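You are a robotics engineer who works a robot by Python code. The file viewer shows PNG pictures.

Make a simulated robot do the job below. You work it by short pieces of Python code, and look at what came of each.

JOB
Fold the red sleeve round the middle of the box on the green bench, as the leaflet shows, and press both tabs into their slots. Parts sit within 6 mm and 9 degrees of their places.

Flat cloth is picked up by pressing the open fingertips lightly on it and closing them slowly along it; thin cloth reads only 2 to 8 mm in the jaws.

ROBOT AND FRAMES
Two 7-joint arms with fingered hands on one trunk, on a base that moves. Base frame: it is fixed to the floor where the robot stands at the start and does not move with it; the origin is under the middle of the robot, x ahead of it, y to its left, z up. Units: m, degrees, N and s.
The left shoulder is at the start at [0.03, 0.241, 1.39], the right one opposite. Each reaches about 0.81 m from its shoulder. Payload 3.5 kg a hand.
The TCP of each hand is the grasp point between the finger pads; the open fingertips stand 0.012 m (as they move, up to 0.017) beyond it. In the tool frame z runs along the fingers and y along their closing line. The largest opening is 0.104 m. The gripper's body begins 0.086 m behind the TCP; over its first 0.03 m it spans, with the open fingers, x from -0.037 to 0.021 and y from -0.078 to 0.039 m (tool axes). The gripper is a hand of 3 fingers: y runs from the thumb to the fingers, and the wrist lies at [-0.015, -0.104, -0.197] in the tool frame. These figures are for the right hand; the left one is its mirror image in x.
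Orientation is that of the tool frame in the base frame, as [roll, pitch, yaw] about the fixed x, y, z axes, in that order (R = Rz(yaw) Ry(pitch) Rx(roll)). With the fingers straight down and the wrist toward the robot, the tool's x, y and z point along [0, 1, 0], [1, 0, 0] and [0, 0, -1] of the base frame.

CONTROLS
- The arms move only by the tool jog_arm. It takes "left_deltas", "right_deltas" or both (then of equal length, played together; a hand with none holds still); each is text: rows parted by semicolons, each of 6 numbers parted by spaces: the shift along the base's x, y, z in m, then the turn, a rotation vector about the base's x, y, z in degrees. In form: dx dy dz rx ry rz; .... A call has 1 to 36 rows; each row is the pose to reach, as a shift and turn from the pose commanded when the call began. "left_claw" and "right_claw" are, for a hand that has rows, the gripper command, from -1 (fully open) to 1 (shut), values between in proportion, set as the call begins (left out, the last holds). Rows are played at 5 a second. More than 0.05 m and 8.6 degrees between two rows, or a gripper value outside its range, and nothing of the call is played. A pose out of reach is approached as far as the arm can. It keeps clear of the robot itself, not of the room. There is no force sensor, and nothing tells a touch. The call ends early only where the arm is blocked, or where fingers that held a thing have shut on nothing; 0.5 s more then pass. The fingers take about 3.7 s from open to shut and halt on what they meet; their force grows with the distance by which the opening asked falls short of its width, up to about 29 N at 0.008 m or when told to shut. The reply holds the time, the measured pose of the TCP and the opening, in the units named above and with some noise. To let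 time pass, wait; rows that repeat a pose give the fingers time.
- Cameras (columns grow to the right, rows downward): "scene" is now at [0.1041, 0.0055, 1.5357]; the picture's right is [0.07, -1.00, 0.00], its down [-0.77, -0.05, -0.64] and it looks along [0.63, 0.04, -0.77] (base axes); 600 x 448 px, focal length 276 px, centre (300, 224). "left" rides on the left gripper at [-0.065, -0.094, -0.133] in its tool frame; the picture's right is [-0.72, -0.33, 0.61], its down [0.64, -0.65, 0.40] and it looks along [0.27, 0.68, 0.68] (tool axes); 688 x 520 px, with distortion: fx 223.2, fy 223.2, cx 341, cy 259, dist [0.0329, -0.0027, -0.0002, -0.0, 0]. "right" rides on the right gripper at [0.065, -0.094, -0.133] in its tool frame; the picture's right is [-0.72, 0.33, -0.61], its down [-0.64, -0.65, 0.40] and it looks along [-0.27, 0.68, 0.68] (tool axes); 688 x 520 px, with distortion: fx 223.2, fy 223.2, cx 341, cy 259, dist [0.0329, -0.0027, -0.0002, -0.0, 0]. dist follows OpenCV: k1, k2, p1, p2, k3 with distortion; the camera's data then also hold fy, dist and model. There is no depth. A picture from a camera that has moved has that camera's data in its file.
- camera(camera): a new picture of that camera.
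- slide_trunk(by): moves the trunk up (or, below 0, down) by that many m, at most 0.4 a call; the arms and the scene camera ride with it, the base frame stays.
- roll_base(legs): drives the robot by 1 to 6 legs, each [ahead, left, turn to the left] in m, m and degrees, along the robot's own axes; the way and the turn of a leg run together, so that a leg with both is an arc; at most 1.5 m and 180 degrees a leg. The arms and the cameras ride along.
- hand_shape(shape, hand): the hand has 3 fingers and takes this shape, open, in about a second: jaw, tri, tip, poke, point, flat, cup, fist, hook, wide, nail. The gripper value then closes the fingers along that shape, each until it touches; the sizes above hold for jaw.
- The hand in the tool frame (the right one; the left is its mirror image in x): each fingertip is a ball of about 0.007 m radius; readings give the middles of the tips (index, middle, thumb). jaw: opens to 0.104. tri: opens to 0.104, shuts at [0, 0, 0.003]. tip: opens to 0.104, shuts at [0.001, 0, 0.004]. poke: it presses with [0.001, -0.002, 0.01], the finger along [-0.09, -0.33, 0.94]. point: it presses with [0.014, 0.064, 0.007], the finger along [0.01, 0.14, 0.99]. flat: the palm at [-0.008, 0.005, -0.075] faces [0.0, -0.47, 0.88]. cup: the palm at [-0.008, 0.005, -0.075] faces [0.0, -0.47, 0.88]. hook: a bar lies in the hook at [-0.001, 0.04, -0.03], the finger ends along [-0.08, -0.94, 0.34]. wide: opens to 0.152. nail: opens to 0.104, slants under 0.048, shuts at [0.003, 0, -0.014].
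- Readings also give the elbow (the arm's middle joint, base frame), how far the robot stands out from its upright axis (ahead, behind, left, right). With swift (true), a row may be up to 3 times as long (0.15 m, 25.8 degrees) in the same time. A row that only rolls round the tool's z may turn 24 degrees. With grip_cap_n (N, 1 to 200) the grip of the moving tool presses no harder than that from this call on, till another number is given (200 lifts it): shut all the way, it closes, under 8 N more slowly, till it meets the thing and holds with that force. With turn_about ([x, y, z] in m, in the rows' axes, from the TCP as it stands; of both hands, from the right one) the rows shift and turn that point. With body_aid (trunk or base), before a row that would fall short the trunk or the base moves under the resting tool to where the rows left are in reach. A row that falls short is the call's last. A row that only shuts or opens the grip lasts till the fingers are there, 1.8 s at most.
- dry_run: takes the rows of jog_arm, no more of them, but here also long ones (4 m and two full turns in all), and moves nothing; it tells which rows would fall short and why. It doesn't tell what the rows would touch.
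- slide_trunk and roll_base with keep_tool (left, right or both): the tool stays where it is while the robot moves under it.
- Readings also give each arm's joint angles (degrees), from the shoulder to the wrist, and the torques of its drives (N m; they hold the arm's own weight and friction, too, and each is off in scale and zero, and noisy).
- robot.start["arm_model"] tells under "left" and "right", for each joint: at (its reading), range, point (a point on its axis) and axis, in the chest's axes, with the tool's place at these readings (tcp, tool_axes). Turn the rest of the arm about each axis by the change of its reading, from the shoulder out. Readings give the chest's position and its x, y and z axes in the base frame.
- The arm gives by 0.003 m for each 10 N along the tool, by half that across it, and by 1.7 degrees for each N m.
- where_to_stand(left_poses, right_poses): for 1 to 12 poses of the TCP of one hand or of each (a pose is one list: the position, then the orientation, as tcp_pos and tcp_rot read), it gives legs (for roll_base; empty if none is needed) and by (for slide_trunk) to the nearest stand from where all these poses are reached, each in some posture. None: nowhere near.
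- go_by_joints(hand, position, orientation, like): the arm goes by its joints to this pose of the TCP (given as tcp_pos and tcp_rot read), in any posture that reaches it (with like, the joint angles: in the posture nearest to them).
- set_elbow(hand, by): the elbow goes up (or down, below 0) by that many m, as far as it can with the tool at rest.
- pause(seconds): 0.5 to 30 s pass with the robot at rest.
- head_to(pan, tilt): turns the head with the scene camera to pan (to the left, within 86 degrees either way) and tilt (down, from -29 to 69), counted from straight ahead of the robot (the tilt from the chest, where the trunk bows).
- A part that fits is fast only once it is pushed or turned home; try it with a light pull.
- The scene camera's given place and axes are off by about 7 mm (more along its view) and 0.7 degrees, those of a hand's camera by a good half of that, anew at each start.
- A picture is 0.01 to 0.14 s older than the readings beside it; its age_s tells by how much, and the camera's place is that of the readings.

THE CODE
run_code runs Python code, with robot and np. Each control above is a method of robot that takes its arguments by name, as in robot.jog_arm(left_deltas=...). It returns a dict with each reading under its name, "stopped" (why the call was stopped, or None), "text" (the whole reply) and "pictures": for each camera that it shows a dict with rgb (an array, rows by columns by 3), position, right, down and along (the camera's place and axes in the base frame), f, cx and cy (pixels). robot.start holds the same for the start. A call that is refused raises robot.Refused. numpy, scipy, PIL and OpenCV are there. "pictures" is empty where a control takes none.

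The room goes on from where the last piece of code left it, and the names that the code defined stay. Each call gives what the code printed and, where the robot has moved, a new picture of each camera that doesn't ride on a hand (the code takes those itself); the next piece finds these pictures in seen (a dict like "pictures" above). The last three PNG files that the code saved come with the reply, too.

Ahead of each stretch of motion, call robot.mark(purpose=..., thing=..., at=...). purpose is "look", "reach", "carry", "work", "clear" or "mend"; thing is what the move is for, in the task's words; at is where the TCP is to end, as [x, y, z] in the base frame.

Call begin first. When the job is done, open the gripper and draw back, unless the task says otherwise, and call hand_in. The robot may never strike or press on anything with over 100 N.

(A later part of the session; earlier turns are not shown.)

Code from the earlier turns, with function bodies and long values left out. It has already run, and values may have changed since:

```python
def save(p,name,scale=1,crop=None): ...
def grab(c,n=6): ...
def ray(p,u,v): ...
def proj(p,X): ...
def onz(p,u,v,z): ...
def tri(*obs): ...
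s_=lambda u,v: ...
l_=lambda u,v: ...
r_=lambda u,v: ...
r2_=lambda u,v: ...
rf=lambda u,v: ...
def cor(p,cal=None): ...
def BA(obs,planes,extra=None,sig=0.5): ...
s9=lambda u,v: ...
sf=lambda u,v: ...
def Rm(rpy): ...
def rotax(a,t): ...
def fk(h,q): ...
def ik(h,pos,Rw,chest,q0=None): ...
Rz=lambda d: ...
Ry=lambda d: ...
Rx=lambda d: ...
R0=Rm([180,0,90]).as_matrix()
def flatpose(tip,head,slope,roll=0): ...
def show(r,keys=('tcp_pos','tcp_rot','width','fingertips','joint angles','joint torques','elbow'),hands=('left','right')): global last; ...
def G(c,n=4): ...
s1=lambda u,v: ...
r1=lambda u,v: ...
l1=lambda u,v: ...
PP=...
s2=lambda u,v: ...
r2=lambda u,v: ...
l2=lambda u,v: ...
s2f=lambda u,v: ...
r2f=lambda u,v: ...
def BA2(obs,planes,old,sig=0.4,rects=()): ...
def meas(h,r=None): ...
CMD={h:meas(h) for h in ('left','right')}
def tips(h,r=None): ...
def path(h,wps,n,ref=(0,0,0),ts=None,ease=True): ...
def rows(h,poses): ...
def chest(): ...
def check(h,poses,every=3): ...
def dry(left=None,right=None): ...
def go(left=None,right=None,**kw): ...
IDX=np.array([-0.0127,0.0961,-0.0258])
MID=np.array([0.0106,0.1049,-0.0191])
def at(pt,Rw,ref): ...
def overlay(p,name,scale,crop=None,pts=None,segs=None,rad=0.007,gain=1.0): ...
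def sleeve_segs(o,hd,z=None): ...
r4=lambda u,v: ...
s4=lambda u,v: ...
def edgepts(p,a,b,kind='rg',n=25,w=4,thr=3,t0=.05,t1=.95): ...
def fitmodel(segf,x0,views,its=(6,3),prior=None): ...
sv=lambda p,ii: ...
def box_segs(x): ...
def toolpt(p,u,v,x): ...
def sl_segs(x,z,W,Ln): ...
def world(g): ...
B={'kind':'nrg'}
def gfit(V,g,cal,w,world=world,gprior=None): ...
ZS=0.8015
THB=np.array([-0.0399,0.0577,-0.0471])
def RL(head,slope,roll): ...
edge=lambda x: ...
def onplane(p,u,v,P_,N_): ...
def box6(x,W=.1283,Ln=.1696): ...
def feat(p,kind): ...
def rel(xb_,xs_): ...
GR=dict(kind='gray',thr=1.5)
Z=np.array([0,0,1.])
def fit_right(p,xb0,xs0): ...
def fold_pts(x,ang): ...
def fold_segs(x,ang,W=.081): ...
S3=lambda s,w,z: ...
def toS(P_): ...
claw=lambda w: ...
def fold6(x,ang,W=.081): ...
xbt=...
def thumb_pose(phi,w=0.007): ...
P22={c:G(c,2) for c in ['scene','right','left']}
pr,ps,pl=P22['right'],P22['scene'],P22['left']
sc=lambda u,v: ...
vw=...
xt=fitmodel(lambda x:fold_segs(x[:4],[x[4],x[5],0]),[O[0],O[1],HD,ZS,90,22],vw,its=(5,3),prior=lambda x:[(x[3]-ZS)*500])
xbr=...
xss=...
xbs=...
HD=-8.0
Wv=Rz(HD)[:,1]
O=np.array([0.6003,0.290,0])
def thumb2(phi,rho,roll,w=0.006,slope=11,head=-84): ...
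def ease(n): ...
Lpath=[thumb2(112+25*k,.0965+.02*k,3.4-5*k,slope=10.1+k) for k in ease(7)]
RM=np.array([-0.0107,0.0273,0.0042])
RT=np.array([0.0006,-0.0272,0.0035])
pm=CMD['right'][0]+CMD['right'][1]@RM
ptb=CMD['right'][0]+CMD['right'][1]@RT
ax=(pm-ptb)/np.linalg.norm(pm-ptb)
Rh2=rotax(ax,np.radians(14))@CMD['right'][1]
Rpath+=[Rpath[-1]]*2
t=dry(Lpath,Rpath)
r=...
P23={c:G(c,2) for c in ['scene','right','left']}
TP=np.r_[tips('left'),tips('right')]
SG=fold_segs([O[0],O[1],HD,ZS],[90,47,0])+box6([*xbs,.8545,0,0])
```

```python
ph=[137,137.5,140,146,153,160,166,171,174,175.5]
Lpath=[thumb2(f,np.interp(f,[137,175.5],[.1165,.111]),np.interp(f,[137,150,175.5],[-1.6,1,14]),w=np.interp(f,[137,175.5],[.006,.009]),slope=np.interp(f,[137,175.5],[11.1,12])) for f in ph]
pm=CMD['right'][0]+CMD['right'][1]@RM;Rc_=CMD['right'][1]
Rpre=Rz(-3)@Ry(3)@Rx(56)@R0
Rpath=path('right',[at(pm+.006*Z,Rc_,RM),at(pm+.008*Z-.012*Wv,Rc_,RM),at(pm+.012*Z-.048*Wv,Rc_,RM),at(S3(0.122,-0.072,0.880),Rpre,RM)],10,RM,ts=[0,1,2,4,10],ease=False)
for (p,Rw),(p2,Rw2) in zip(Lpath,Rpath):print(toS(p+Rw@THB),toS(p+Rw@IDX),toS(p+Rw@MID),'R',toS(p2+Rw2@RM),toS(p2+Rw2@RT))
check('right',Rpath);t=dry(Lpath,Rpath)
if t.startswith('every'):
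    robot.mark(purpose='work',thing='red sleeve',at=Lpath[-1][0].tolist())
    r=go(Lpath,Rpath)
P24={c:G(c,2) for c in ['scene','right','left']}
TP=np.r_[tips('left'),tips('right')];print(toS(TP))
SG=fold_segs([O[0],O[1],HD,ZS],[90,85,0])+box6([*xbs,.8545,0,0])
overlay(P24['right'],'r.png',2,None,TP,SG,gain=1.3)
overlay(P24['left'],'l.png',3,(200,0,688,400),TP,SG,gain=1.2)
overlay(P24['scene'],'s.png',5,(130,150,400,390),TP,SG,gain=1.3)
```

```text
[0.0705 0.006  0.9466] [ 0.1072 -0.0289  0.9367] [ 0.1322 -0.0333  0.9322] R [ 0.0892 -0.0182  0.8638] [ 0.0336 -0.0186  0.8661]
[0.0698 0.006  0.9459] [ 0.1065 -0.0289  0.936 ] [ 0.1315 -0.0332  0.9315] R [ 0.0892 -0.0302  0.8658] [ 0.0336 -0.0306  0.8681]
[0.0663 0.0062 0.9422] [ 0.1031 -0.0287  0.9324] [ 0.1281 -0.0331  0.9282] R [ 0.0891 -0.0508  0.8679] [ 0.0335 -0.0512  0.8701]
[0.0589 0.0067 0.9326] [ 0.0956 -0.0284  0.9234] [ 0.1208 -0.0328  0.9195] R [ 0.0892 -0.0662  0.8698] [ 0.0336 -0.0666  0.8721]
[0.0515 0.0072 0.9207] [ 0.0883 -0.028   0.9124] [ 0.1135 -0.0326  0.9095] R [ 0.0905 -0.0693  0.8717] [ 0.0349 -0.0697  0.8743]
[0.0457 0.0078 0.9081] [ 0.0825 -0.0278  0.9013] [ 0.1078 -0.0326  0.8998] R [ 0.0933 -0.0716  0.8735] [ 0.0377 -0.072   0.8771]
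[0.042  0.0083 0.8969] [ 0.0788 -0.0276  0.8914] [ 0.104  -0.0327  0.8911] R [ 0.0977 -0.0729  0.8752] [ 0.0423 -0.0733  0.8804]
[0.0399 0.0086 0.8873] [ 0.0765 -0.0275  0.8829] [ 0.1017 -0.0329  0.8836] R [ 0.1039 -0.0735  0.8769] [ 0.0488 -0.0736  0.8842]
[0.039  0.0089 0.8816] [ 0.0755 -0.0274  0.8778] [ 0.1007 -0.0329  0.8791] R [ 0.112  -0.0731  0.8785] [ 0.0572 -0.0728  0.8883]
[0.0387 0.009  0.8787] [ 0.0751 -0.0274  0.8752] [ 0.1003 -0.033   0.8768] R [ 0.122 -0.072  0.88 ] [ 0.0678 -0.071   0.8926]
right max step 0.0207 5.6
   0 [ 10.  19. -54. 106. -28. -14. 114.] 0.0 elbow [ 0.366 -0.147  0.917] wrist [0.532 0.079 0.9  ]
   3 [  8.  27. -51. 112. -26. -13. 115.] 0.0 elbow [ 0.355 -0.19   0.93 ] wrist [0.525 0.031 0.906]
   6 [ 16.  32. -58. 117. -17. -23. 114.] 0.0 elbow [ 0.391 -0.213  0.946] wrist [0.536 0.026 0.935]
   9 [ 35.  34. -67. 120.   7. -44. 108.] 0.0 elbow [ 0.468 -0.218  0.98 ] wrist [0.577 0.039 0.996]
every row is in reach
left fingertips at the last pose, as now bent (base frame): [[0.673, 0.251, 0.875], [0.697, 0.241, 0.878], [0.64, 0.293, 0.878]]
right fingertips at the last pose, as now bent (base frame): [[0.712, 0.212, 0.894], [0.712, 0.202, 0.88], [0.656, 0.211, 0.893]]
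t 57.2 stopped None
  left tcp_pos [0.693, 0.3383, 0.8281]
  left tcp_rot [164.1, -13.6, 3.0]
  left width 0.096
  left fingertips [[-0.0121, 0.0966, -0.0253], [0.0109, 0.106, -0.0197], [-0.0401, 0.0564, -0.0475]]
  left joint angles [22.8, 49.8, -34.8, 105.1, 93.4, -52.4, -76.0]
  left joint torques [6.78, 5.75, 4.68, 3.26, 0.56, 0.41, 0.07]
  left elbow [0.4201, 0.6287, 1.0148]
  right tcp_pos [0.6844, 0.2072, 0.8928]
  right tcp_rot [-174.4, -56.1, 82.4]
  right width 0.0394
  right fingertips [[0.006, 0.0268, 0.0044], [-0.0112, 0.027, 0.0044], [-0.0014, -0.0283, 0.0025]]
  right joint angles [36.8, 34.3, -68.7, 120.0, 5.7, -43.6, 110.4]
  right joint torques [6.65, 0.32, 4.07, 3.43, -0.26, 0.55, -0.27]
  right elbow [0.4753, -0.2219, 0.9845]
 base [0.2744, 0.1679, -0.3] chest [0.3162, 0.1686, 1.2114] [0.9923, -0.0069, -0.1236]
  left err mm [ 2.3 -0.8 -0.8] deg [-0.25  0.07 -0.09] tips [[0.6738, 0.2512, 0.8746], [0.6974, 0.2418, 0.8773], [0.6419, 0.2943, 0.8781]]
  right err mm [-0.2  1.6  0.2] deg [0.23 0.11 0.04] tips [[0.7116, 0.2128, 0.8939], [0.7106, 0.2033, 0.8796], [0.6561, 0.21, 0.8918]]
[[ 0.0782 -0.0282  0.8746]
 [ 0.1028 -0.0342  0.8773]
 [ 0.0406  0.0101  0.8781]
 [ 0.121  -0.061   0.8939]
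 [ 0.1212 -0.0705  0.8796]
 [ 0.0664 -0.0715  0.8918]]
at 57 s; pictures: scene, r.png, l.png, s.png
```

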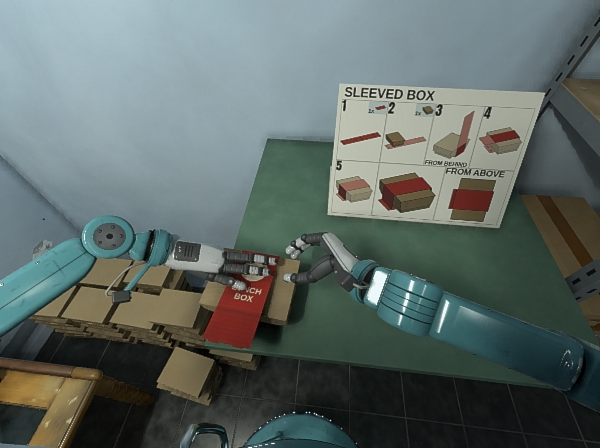

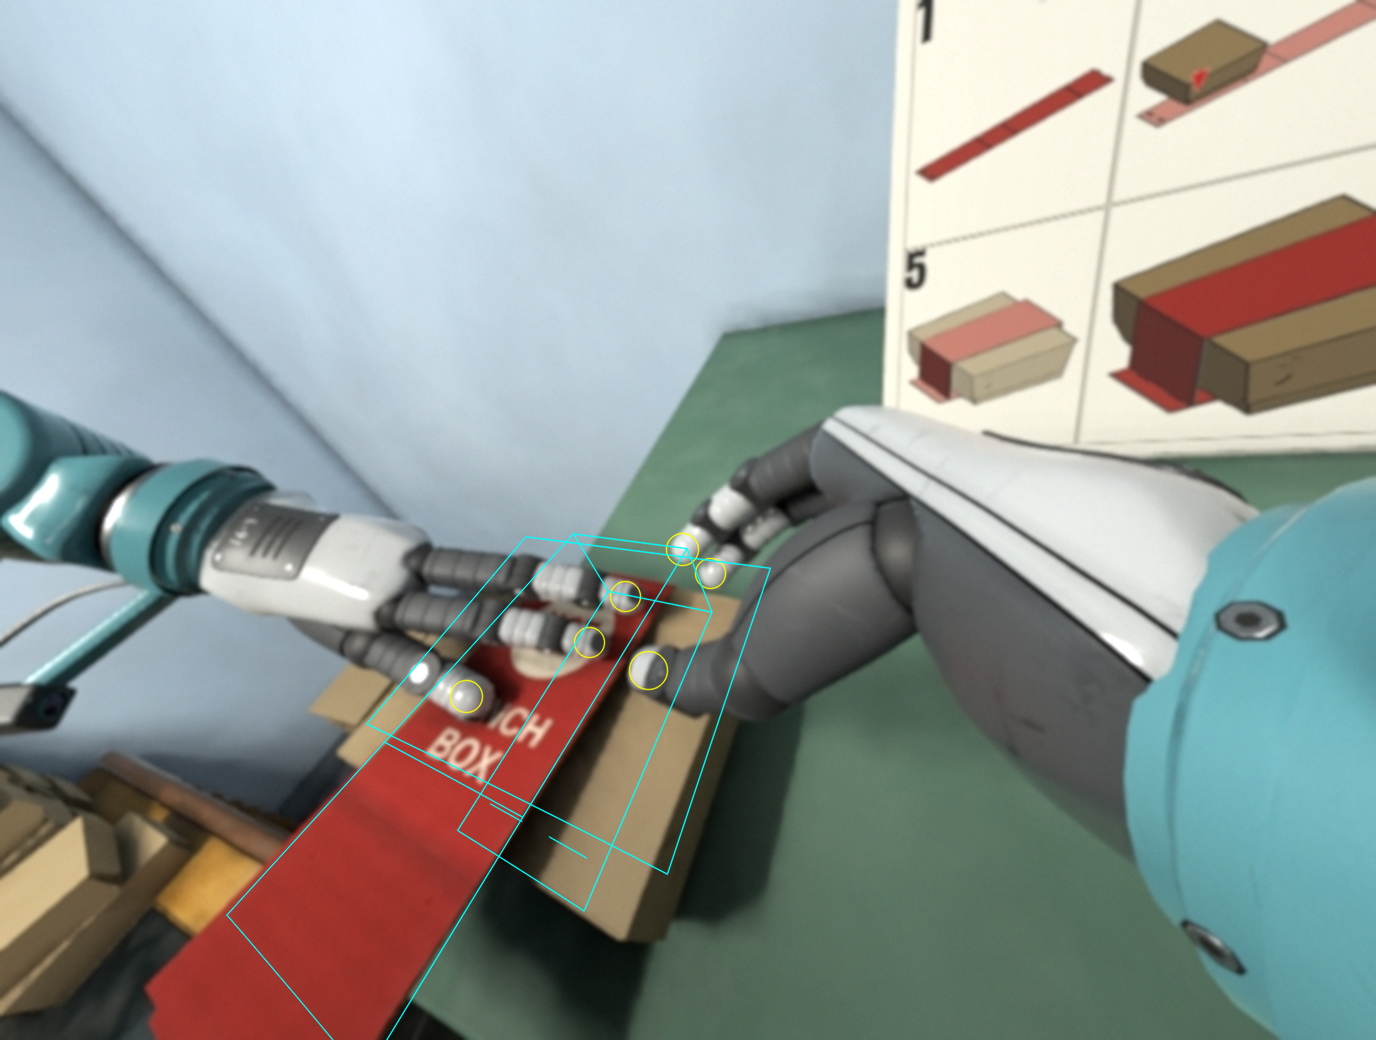

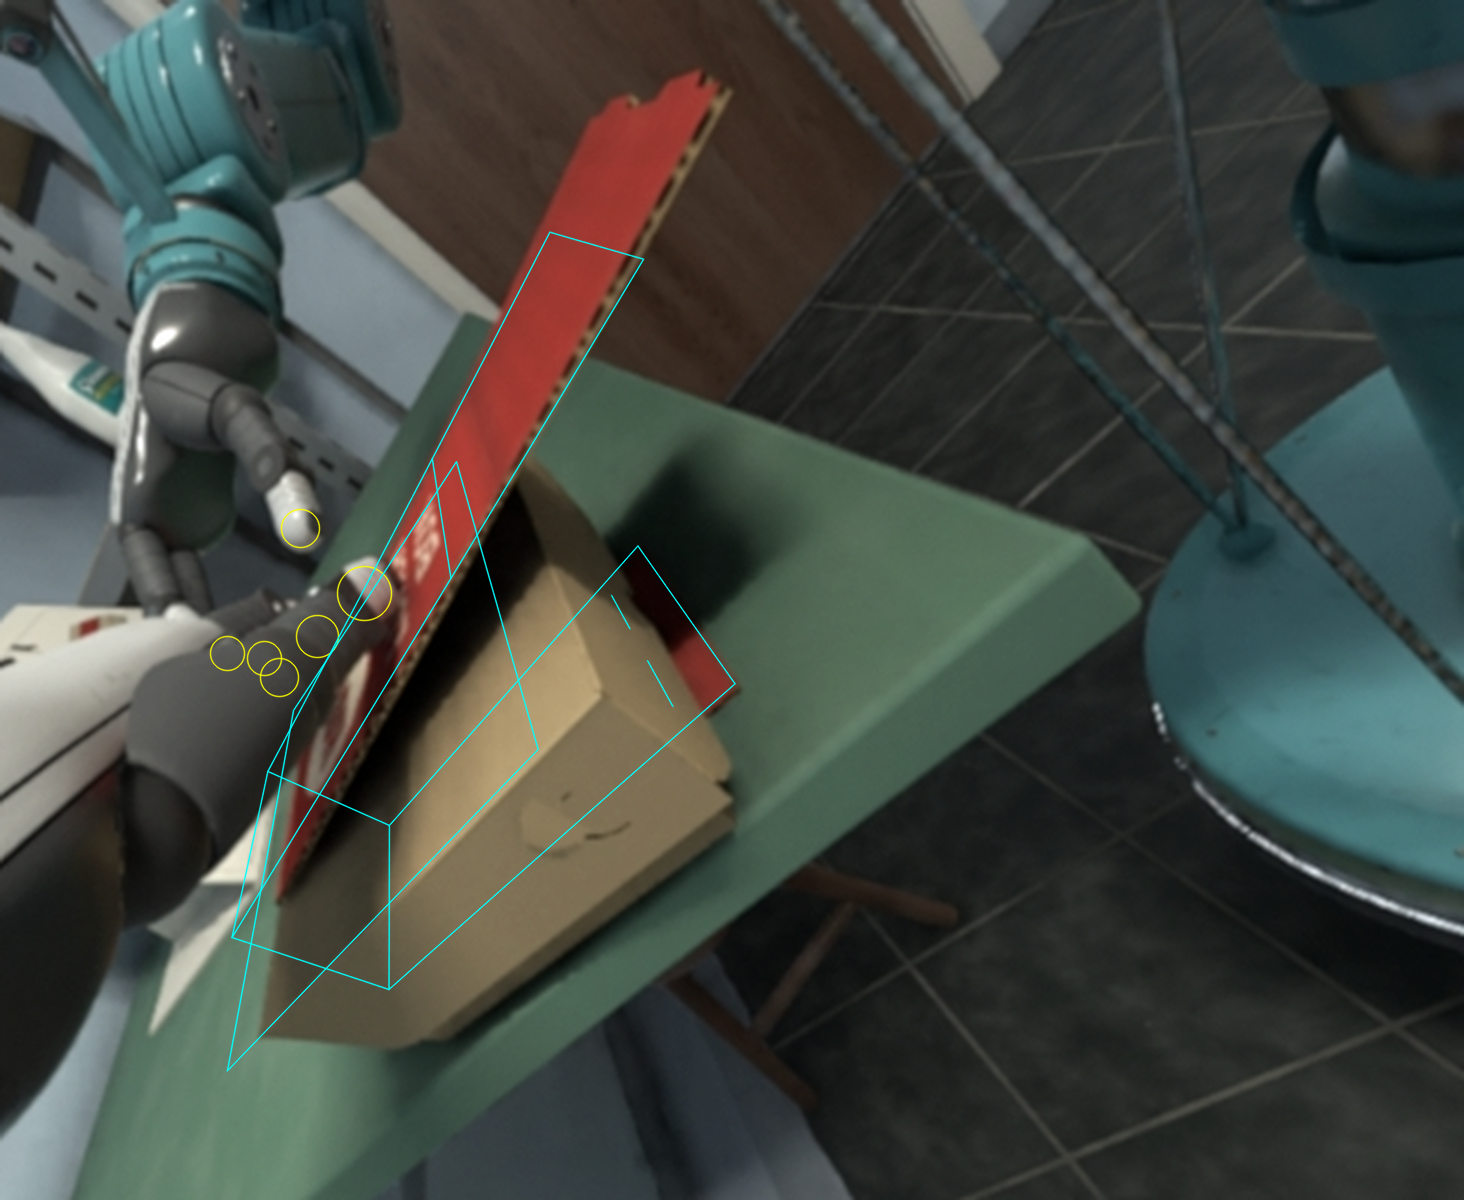

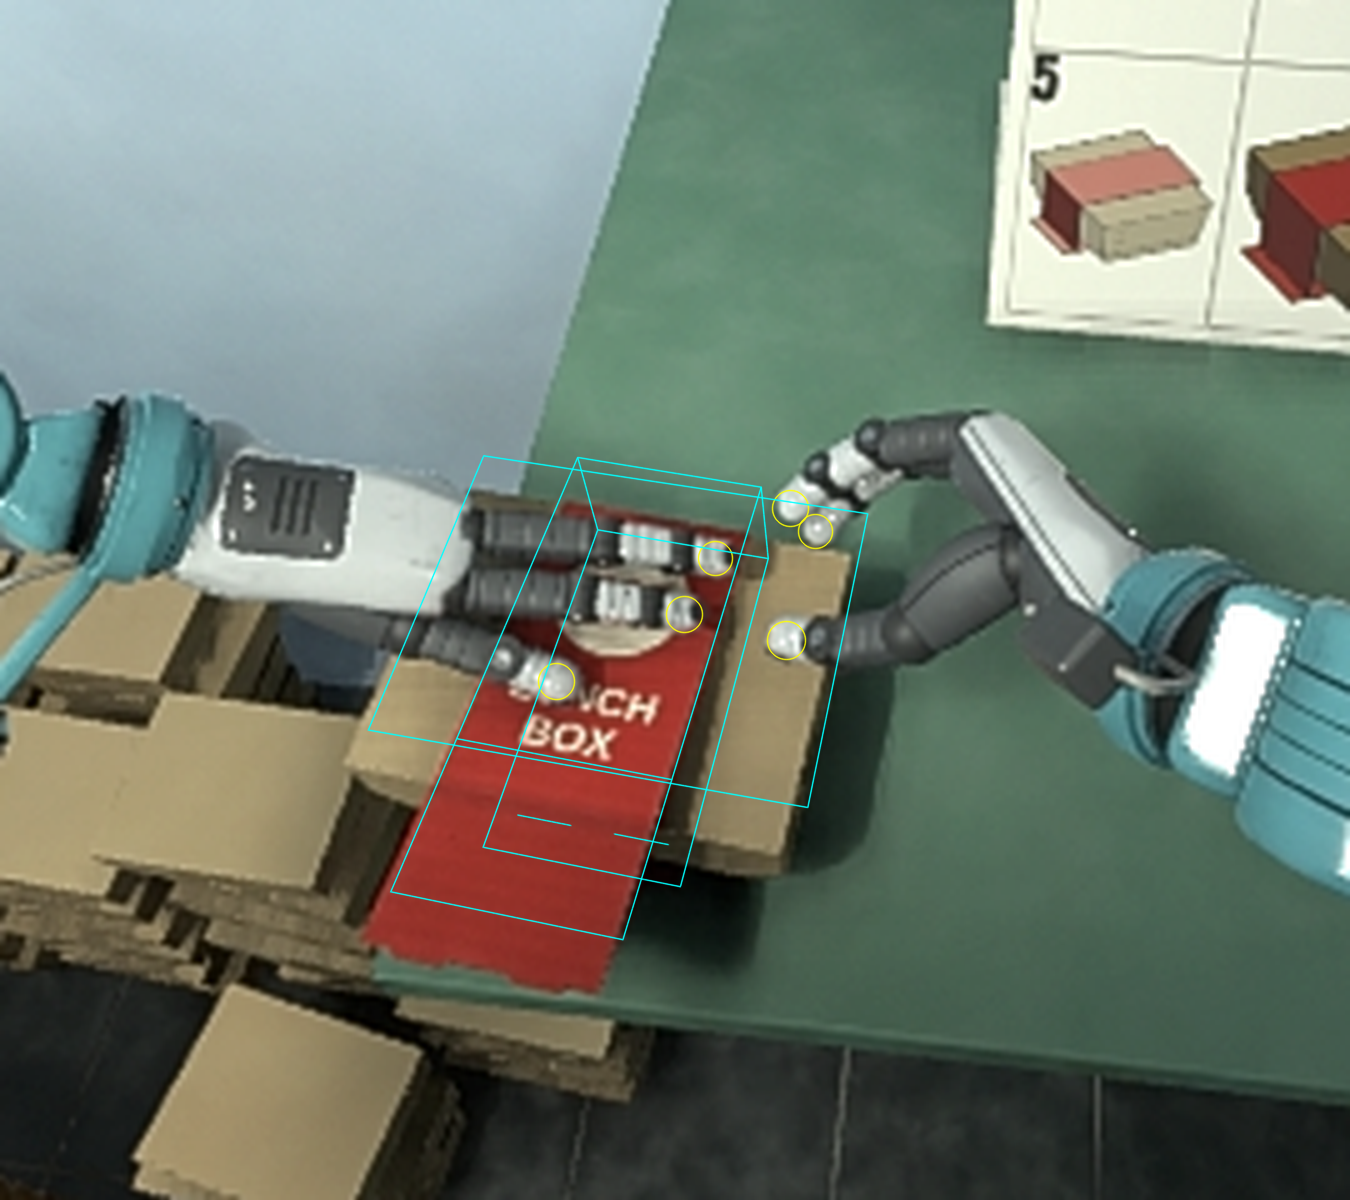

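```python
pr,ps,pl=P24['right'],P24['scene'],P24['left']
sc=lambda u,v:(cor(ps),130+u/5,150+v/5);lc=lambda u,v:(cor(pl),200+u/3,v/3);rc=lambda u,v:(cor(pr),u/2,v/2)
def T(n,*ob):
    Y,e=tri(*ob);print(n,toS(Y),np.round(e,4));return Y
T('c2 left',sc(568,501),lc(276,903));T('c2 right',sc(750,533),rc(671,587))
T('end left',sc(363,941),lc(727,87))
T('box fl',sc(471,491),lc(261,1036));T('box nl',sc(346,763),lc(602,692));T('box fr',sc(851,551),rc(742,600));T('box nr',sc(786,851),rc(617,938))
print('lip',toS(onz(*lc(742,688),ZS)),toS(onz(*lc(640,547),ZS)))
xbs=fitmodel(lambda x:box6([*x,.8545,0,0]),[*S3(.066,.003,0)[:2],-8.5],[(ps,3,dict(kind='rb',t0=.7,t1=.85)),(ps,2,dict(B,t0=.8)),(ps,2,dict(B,t1=.2)),(ps,1,dict(B,t0=.05,t1=.55)),(ps,0,dict(GR,t1=.18)),(ps,0,dict(GR,t0=.82))],its=(4,2));print(toS([*xbs[:2],0]))
overlay(pl,'l.png',6,(270,130,480,360),None,None,gain=1.5)
overlay(pr,'r.png',6,(170,250,400,490),None,None,gain=1.5)
overlay(ps,'s.png',10,(185,230,320,360),None,box6([*xbs,.8545,0,0]),gain=1.4)
```

```text
c2 left [0.1301 0.0389 0.8554] [0.0006 0.0006]
c2 right [ 0.1275 -0.0404  0.8567] [0.0013 0.0013]
end left [-0.0604  0.0416  0.8812] [0.0004 0.0004]
box fl [0.1282 0.0819 0.854 ] [0.0003 0.0003]
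box nl [0.0036 0.0836 0.8553] [0.0006 0.0006]
box fr [ 0.1199 -0.0845  0.8683] [0.0016 0.0016]
box nr [ 0.0016 -0.0842  0.8627] [0.001 0.001]
lip [-0.0007  0.0431  0.8015] [-0.0003 -0.0389  0.8015]
n [25, 25, 25, 25, 0, 25] med 0.38 [ 0.6645  0.2803 -7.4987]
[ 0.0649 -0.0006  0.    ]
at 57 s; pictures: l.png, r.png, s.png
```

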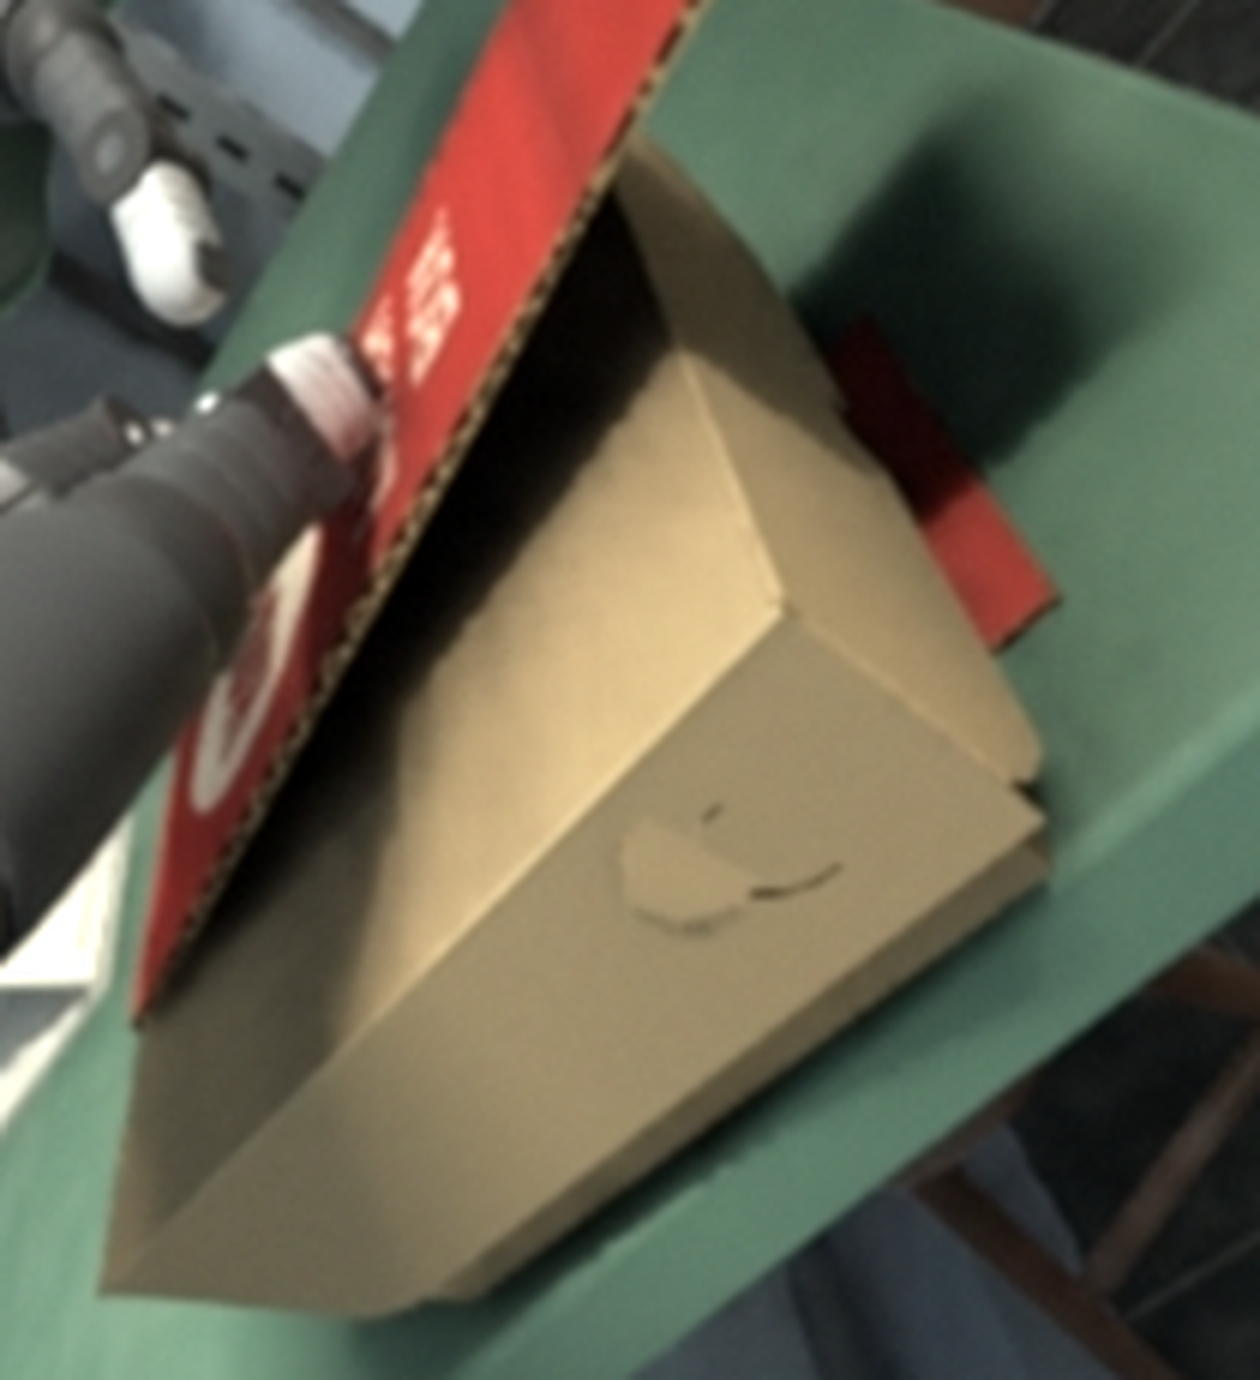

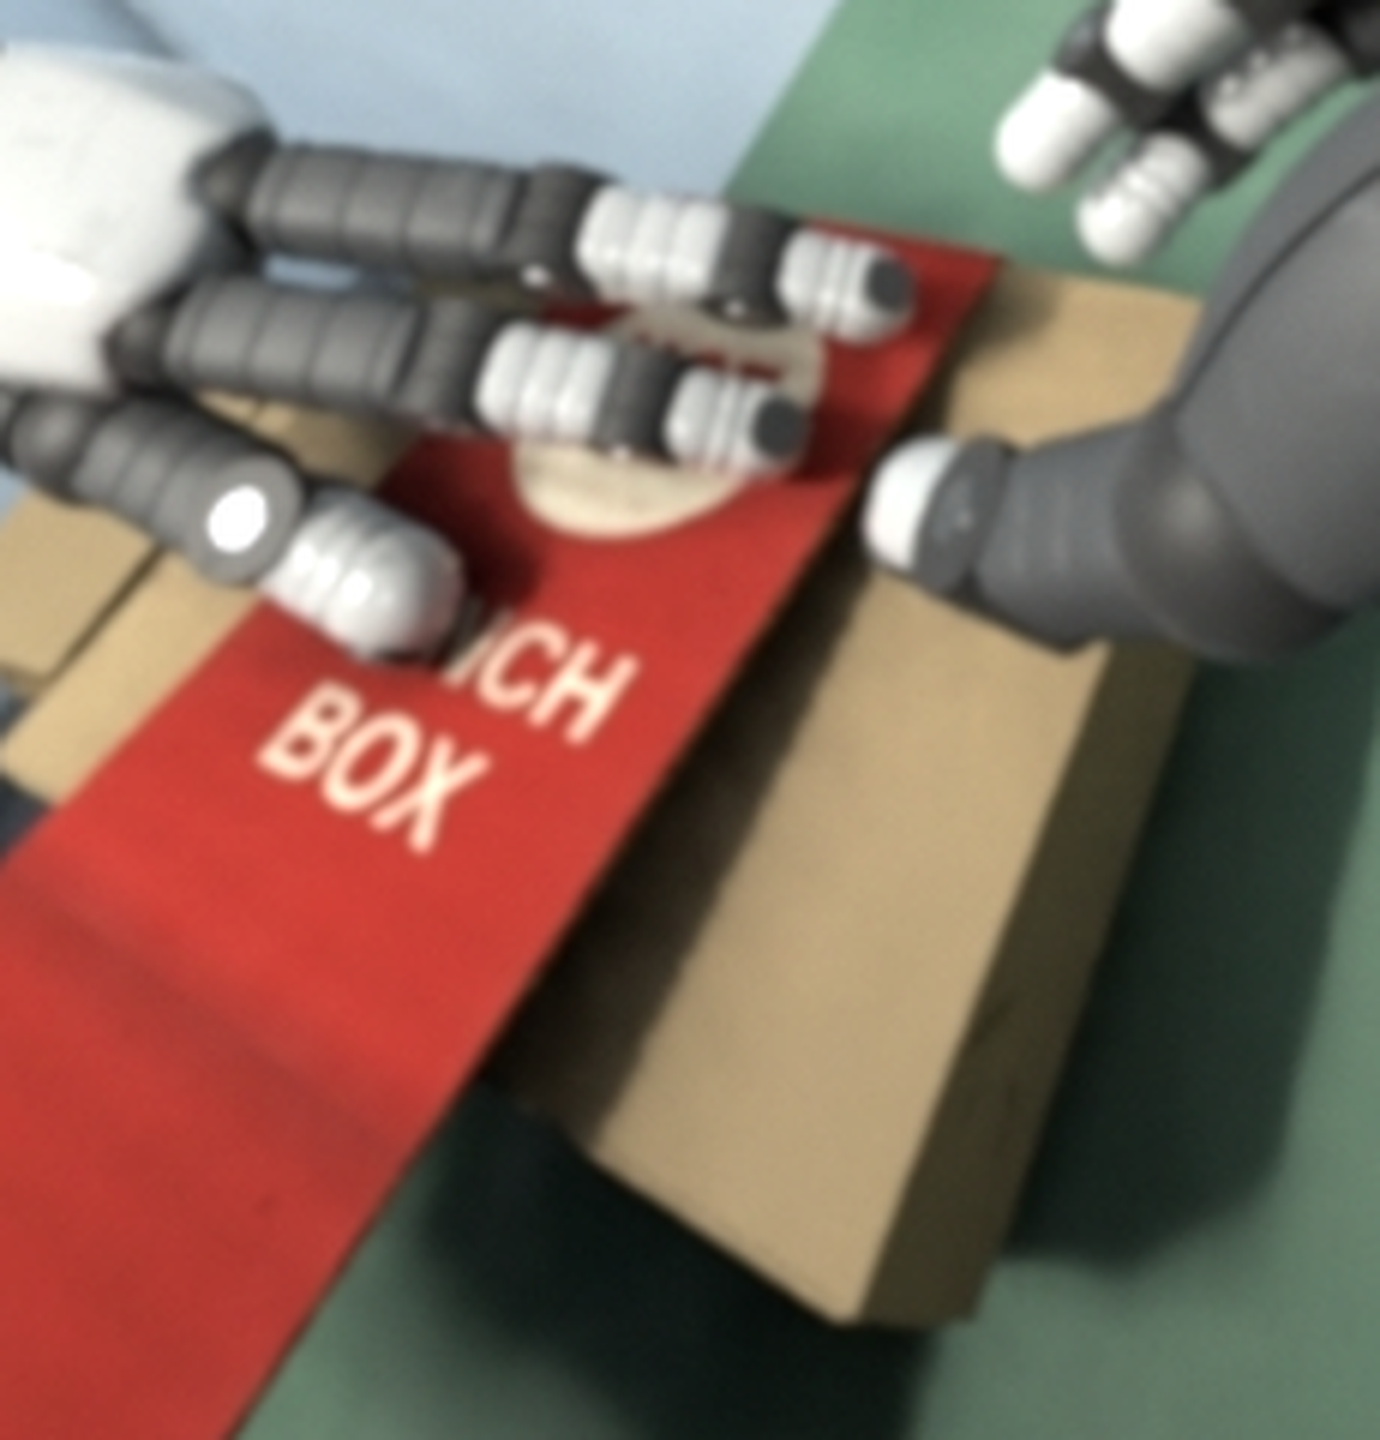

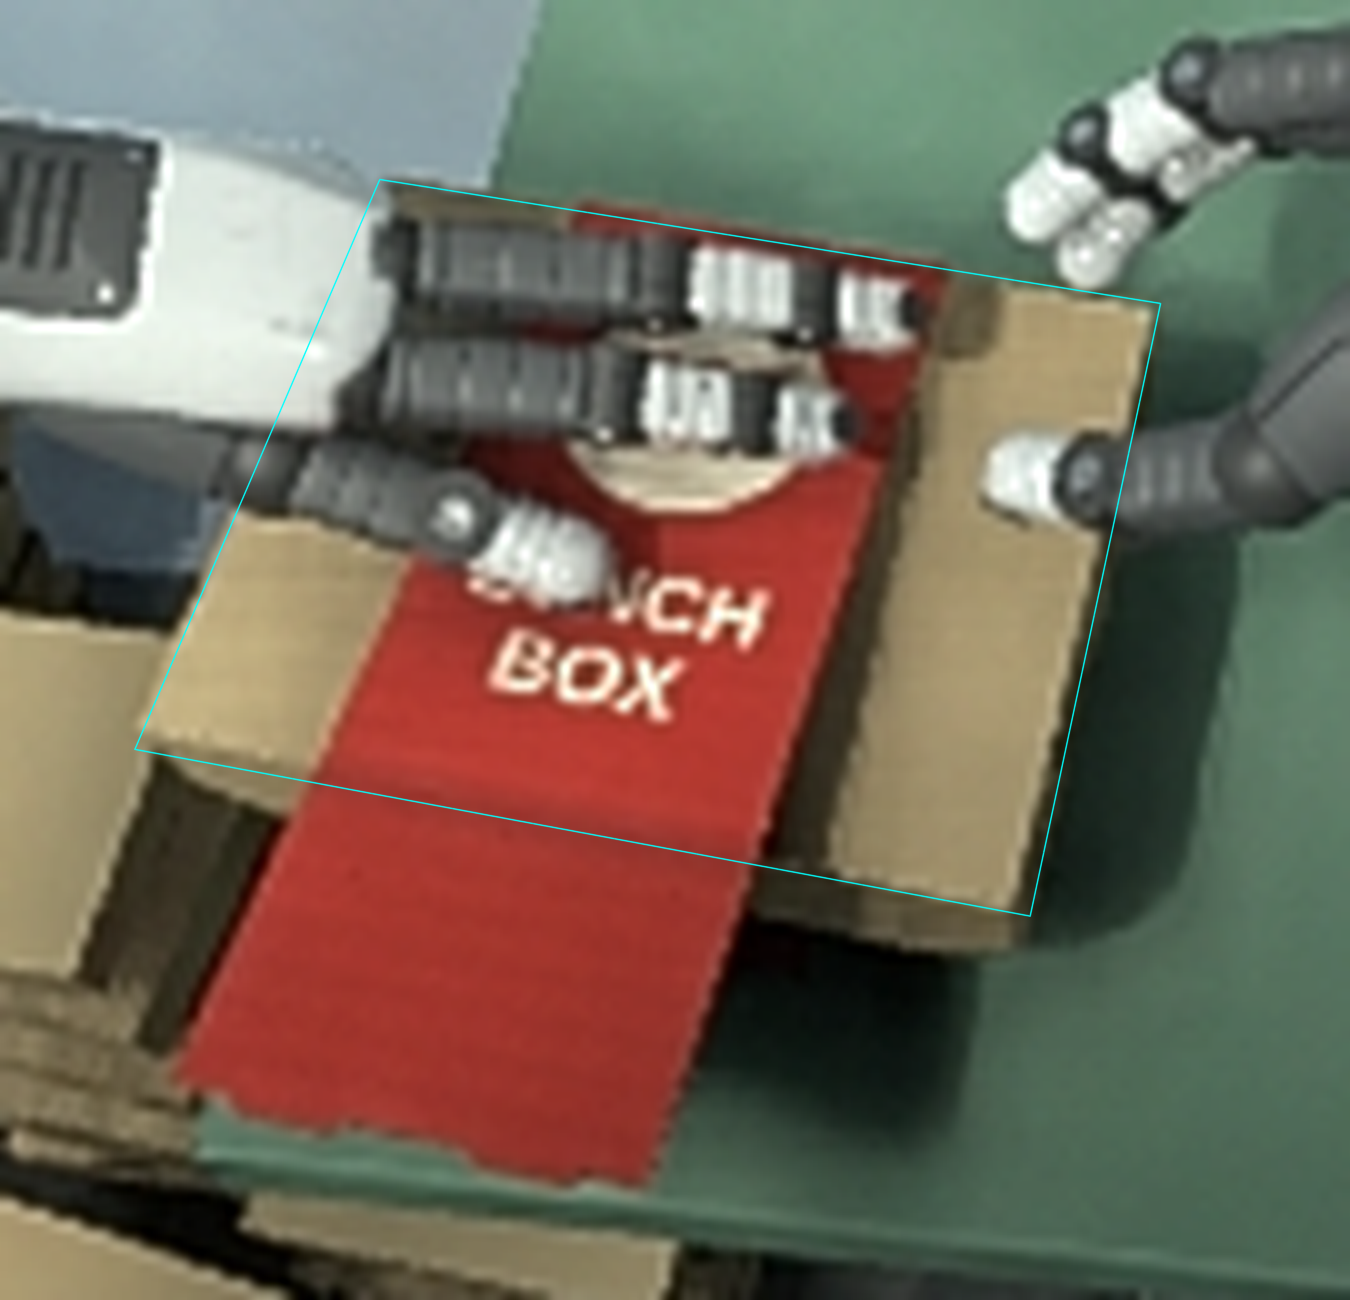

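```python
MID=np.array([0.0109,0.106,-0.0197]);IDX=np.array([-0.0121,0.0966,-0.0253]);THB=np.array([-0.0404,0.0564,-0.0475])
RLp=RL(-80,13,3)
Lpath=path('left',[at(S3(0.1195,-0.021,0.869),RLp,MID),at(S3(0.1195,-0.021,0.8610),RLp,MID)],8,MID,ts=[0,5,8],ease=False)
Rh=Rz(-3)@Ry(-8)@Rx(56)@R0
Rpath=path('right',[at(S3(0.096,-0.064,0.870),Rh,RM),at(S3(0.096,-0.064,0.8592),Rh,RM)],8,RM,ts=[0,5,8],ease=False)
for (p,Rw),(p2,Rw2) in zip(Lpath,Rpath):print(toS(p+Rw@THB),toS(p+Rw@IDX),toS(p+Rw@MID),'R',toS(p2+Rw2@RM),toS(p2+Rw2@RT))
t=dry(Lpath,Rpath)
def look(SG=None):
    global PP,TP
    PP={c:G(c,3) for c in ['scene','right','left']}
    TP=np.r_[tips('left'),tips('right')];print(toS(TP))
    overlay(PP['right'],'r.png',3.5,(120,170,520,520),None,SG,gain=1.4)
    overlay(PP['left'],'l.png',3.5,(220,20,620,400),None,SG,gain=1.3)
    overlay(PP['scene'],'s.png',7,(160,210,360,370),TP,SG,gain=1.3)
    return PP
if t.startswith('every'):
    robot.mark(purpose='mend',thing='red sleeve',at=Lpath[-1][0].tolist())
    r=go(Lpath,Rpath)
P25=look(fold_segs([O[0],O[1],HD,ZS],[110,64,0])+box6([*xbs,.8545,0,0]))
```

```text
[0.0425 0.0121 0.8805] [ 0.0815 -0.0248  0.8751] [ 0.1064 -0.0298  0.8764] R [ 0.1139 -0.0695  0.8787] [ 0.059  -0.0685  0.8881]
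[0.0467 0.0137 0.8818] [ 0.0865 -0.022   0.8748] [ 0.1116 -0.0263  0.8748] R [ 0.1068 -0.0673  0.877 ] [ 0.0515 -0.0664  0.8835]
[0.0502 0.015  0.8823] [ 0.0906 -0.0198  0.874 ] [ 0.1158 -0.0235  0.8731] R [ 0.1011 -0.0656  0.8749] [ 0.0456 -0.0647  0.8791]
[0.0526 0.0158 0.8819] [ 0.0933 -0.0184  0.8727] [ 0.1185 -0.0217  0.8711] R [ 0.0974 -0.0644  0.8726] [ 0.0418 -0.0635  0.8752]
[0.0535 0.0161 0.8804] [ 0.0943 -0.0178  0.8708] [ 0.1195 -0.021   0.869 ] R [ 0.096 -0.064  0.87 ] [ 0.0404 -0.0631  0.8721]
[0.0535 0.0161 0.878 ] [ 0.0943 -0.0178  0.8684] [ 0.1195 -0.021   0.8666] R [ 0.096 -0.064  0.867] [ 0.0404 -0.0631  0.869 ]
[0.0535 0.0161 0.8753] [ 0.0943 -0.0178  0.8657] [ 0.1195 -0.021   0.8639] R [ 0.096  -0.064   0.8633] [ 0.0404 -0.0631  0.8654]
[0.0535 0.0161 0.8724] [ 0.0943 -0.0178  0.8628] [ 0.1195 -0.021   0.861 ] R [ 0.096  -0.064   0.8592] [ 0.0404 -0.0631  0.8613]
every row is in reach
left fingertips at the last pose, as now bent (base frame): [[0.693, 0.258, 0.862], [0.717, 0.251, 0.861], [0.657, 0.297, 0.872]]
right fingertips at the last pose, as now bent (base frame): [[0.685, 0.224, 0.873], [0.686, 0.214, 0.859], [0.631, 0.222, 0.861]]
t 59.3 stopped None
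  left tcp_pos [0.692, 0.3458, 0.8158]
  left tcp_rot [164.6, -2.8, 9.2]
  left width 0.096
  left fingertips [[-0.0118, 0.0958, -0.024], [0.0108, 0.1069, -0.0194], [-0.0411, 0.0554, -0.0471]]
  left joint angles [24.9, 48.2, -35.9, 99.8, 94.4, -55.2, -67.2]
  left joint torques [6.65, 4.89, 4.29, 2.52, 0.48, 0.33, 0.05]
  left elbow [0.4259, 0.624, 1.0137]
  right tcp_pos [0.658, 0.2178, 0.8697]
  right tcp_rot [165.3, -55.3, 99.3]
  right width 0.0398
  right fingertips [[0.006, 0.0268, 0.0044], [-0.0112, 0.027, 0.0044], [0.0016, -0.0282, 0.003]]
  right joint angles [24.4, 31.5, -67.5, 118.3, -18.6, -37.3, 112.2]
  right joint torques [2.48, 1.0, 2.07, 1.98, -0.02, 0.07, -0.27]
  right elbow [0.4262, -0.2095, 0.9519]
 base [0.2744, 0.1679, -0.3] chest [0.3159, 0.1686, 1.2116] [0.9924, -0.0068, -0.1232]
  left err mm [ 0.5 -1.4  1.7] deg [-0.43  0.05 -0.15] tips [[0.6918, 0.2587, 0.8637], [0.716, 0.2505, 0.8634], [0.6551, 0.2984, 0.8738]]
  right err mm [-0.   0.5  3.2] deg [ 0.17 -0.32  0.16] tips [[0.6845, 0.2235, 0.8761], [0.6863, 0.2138, 0.862], [0.6303, 0.2226, 0.8653]]
[[ 0.0949 -0.0183  0.8637]
 [ 0.1201 -0.023   0.8634]
 [ 0.0531  0.0159  0.8738]
 [ 0.0926 -0.0542  0.8761]
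 [ 0.0957 -0.0635  0.862 ]
 [ 0.0391 -0.0626  0.8653]]
at 59 s; pictures: scene, r.png, l.png, s.png
```

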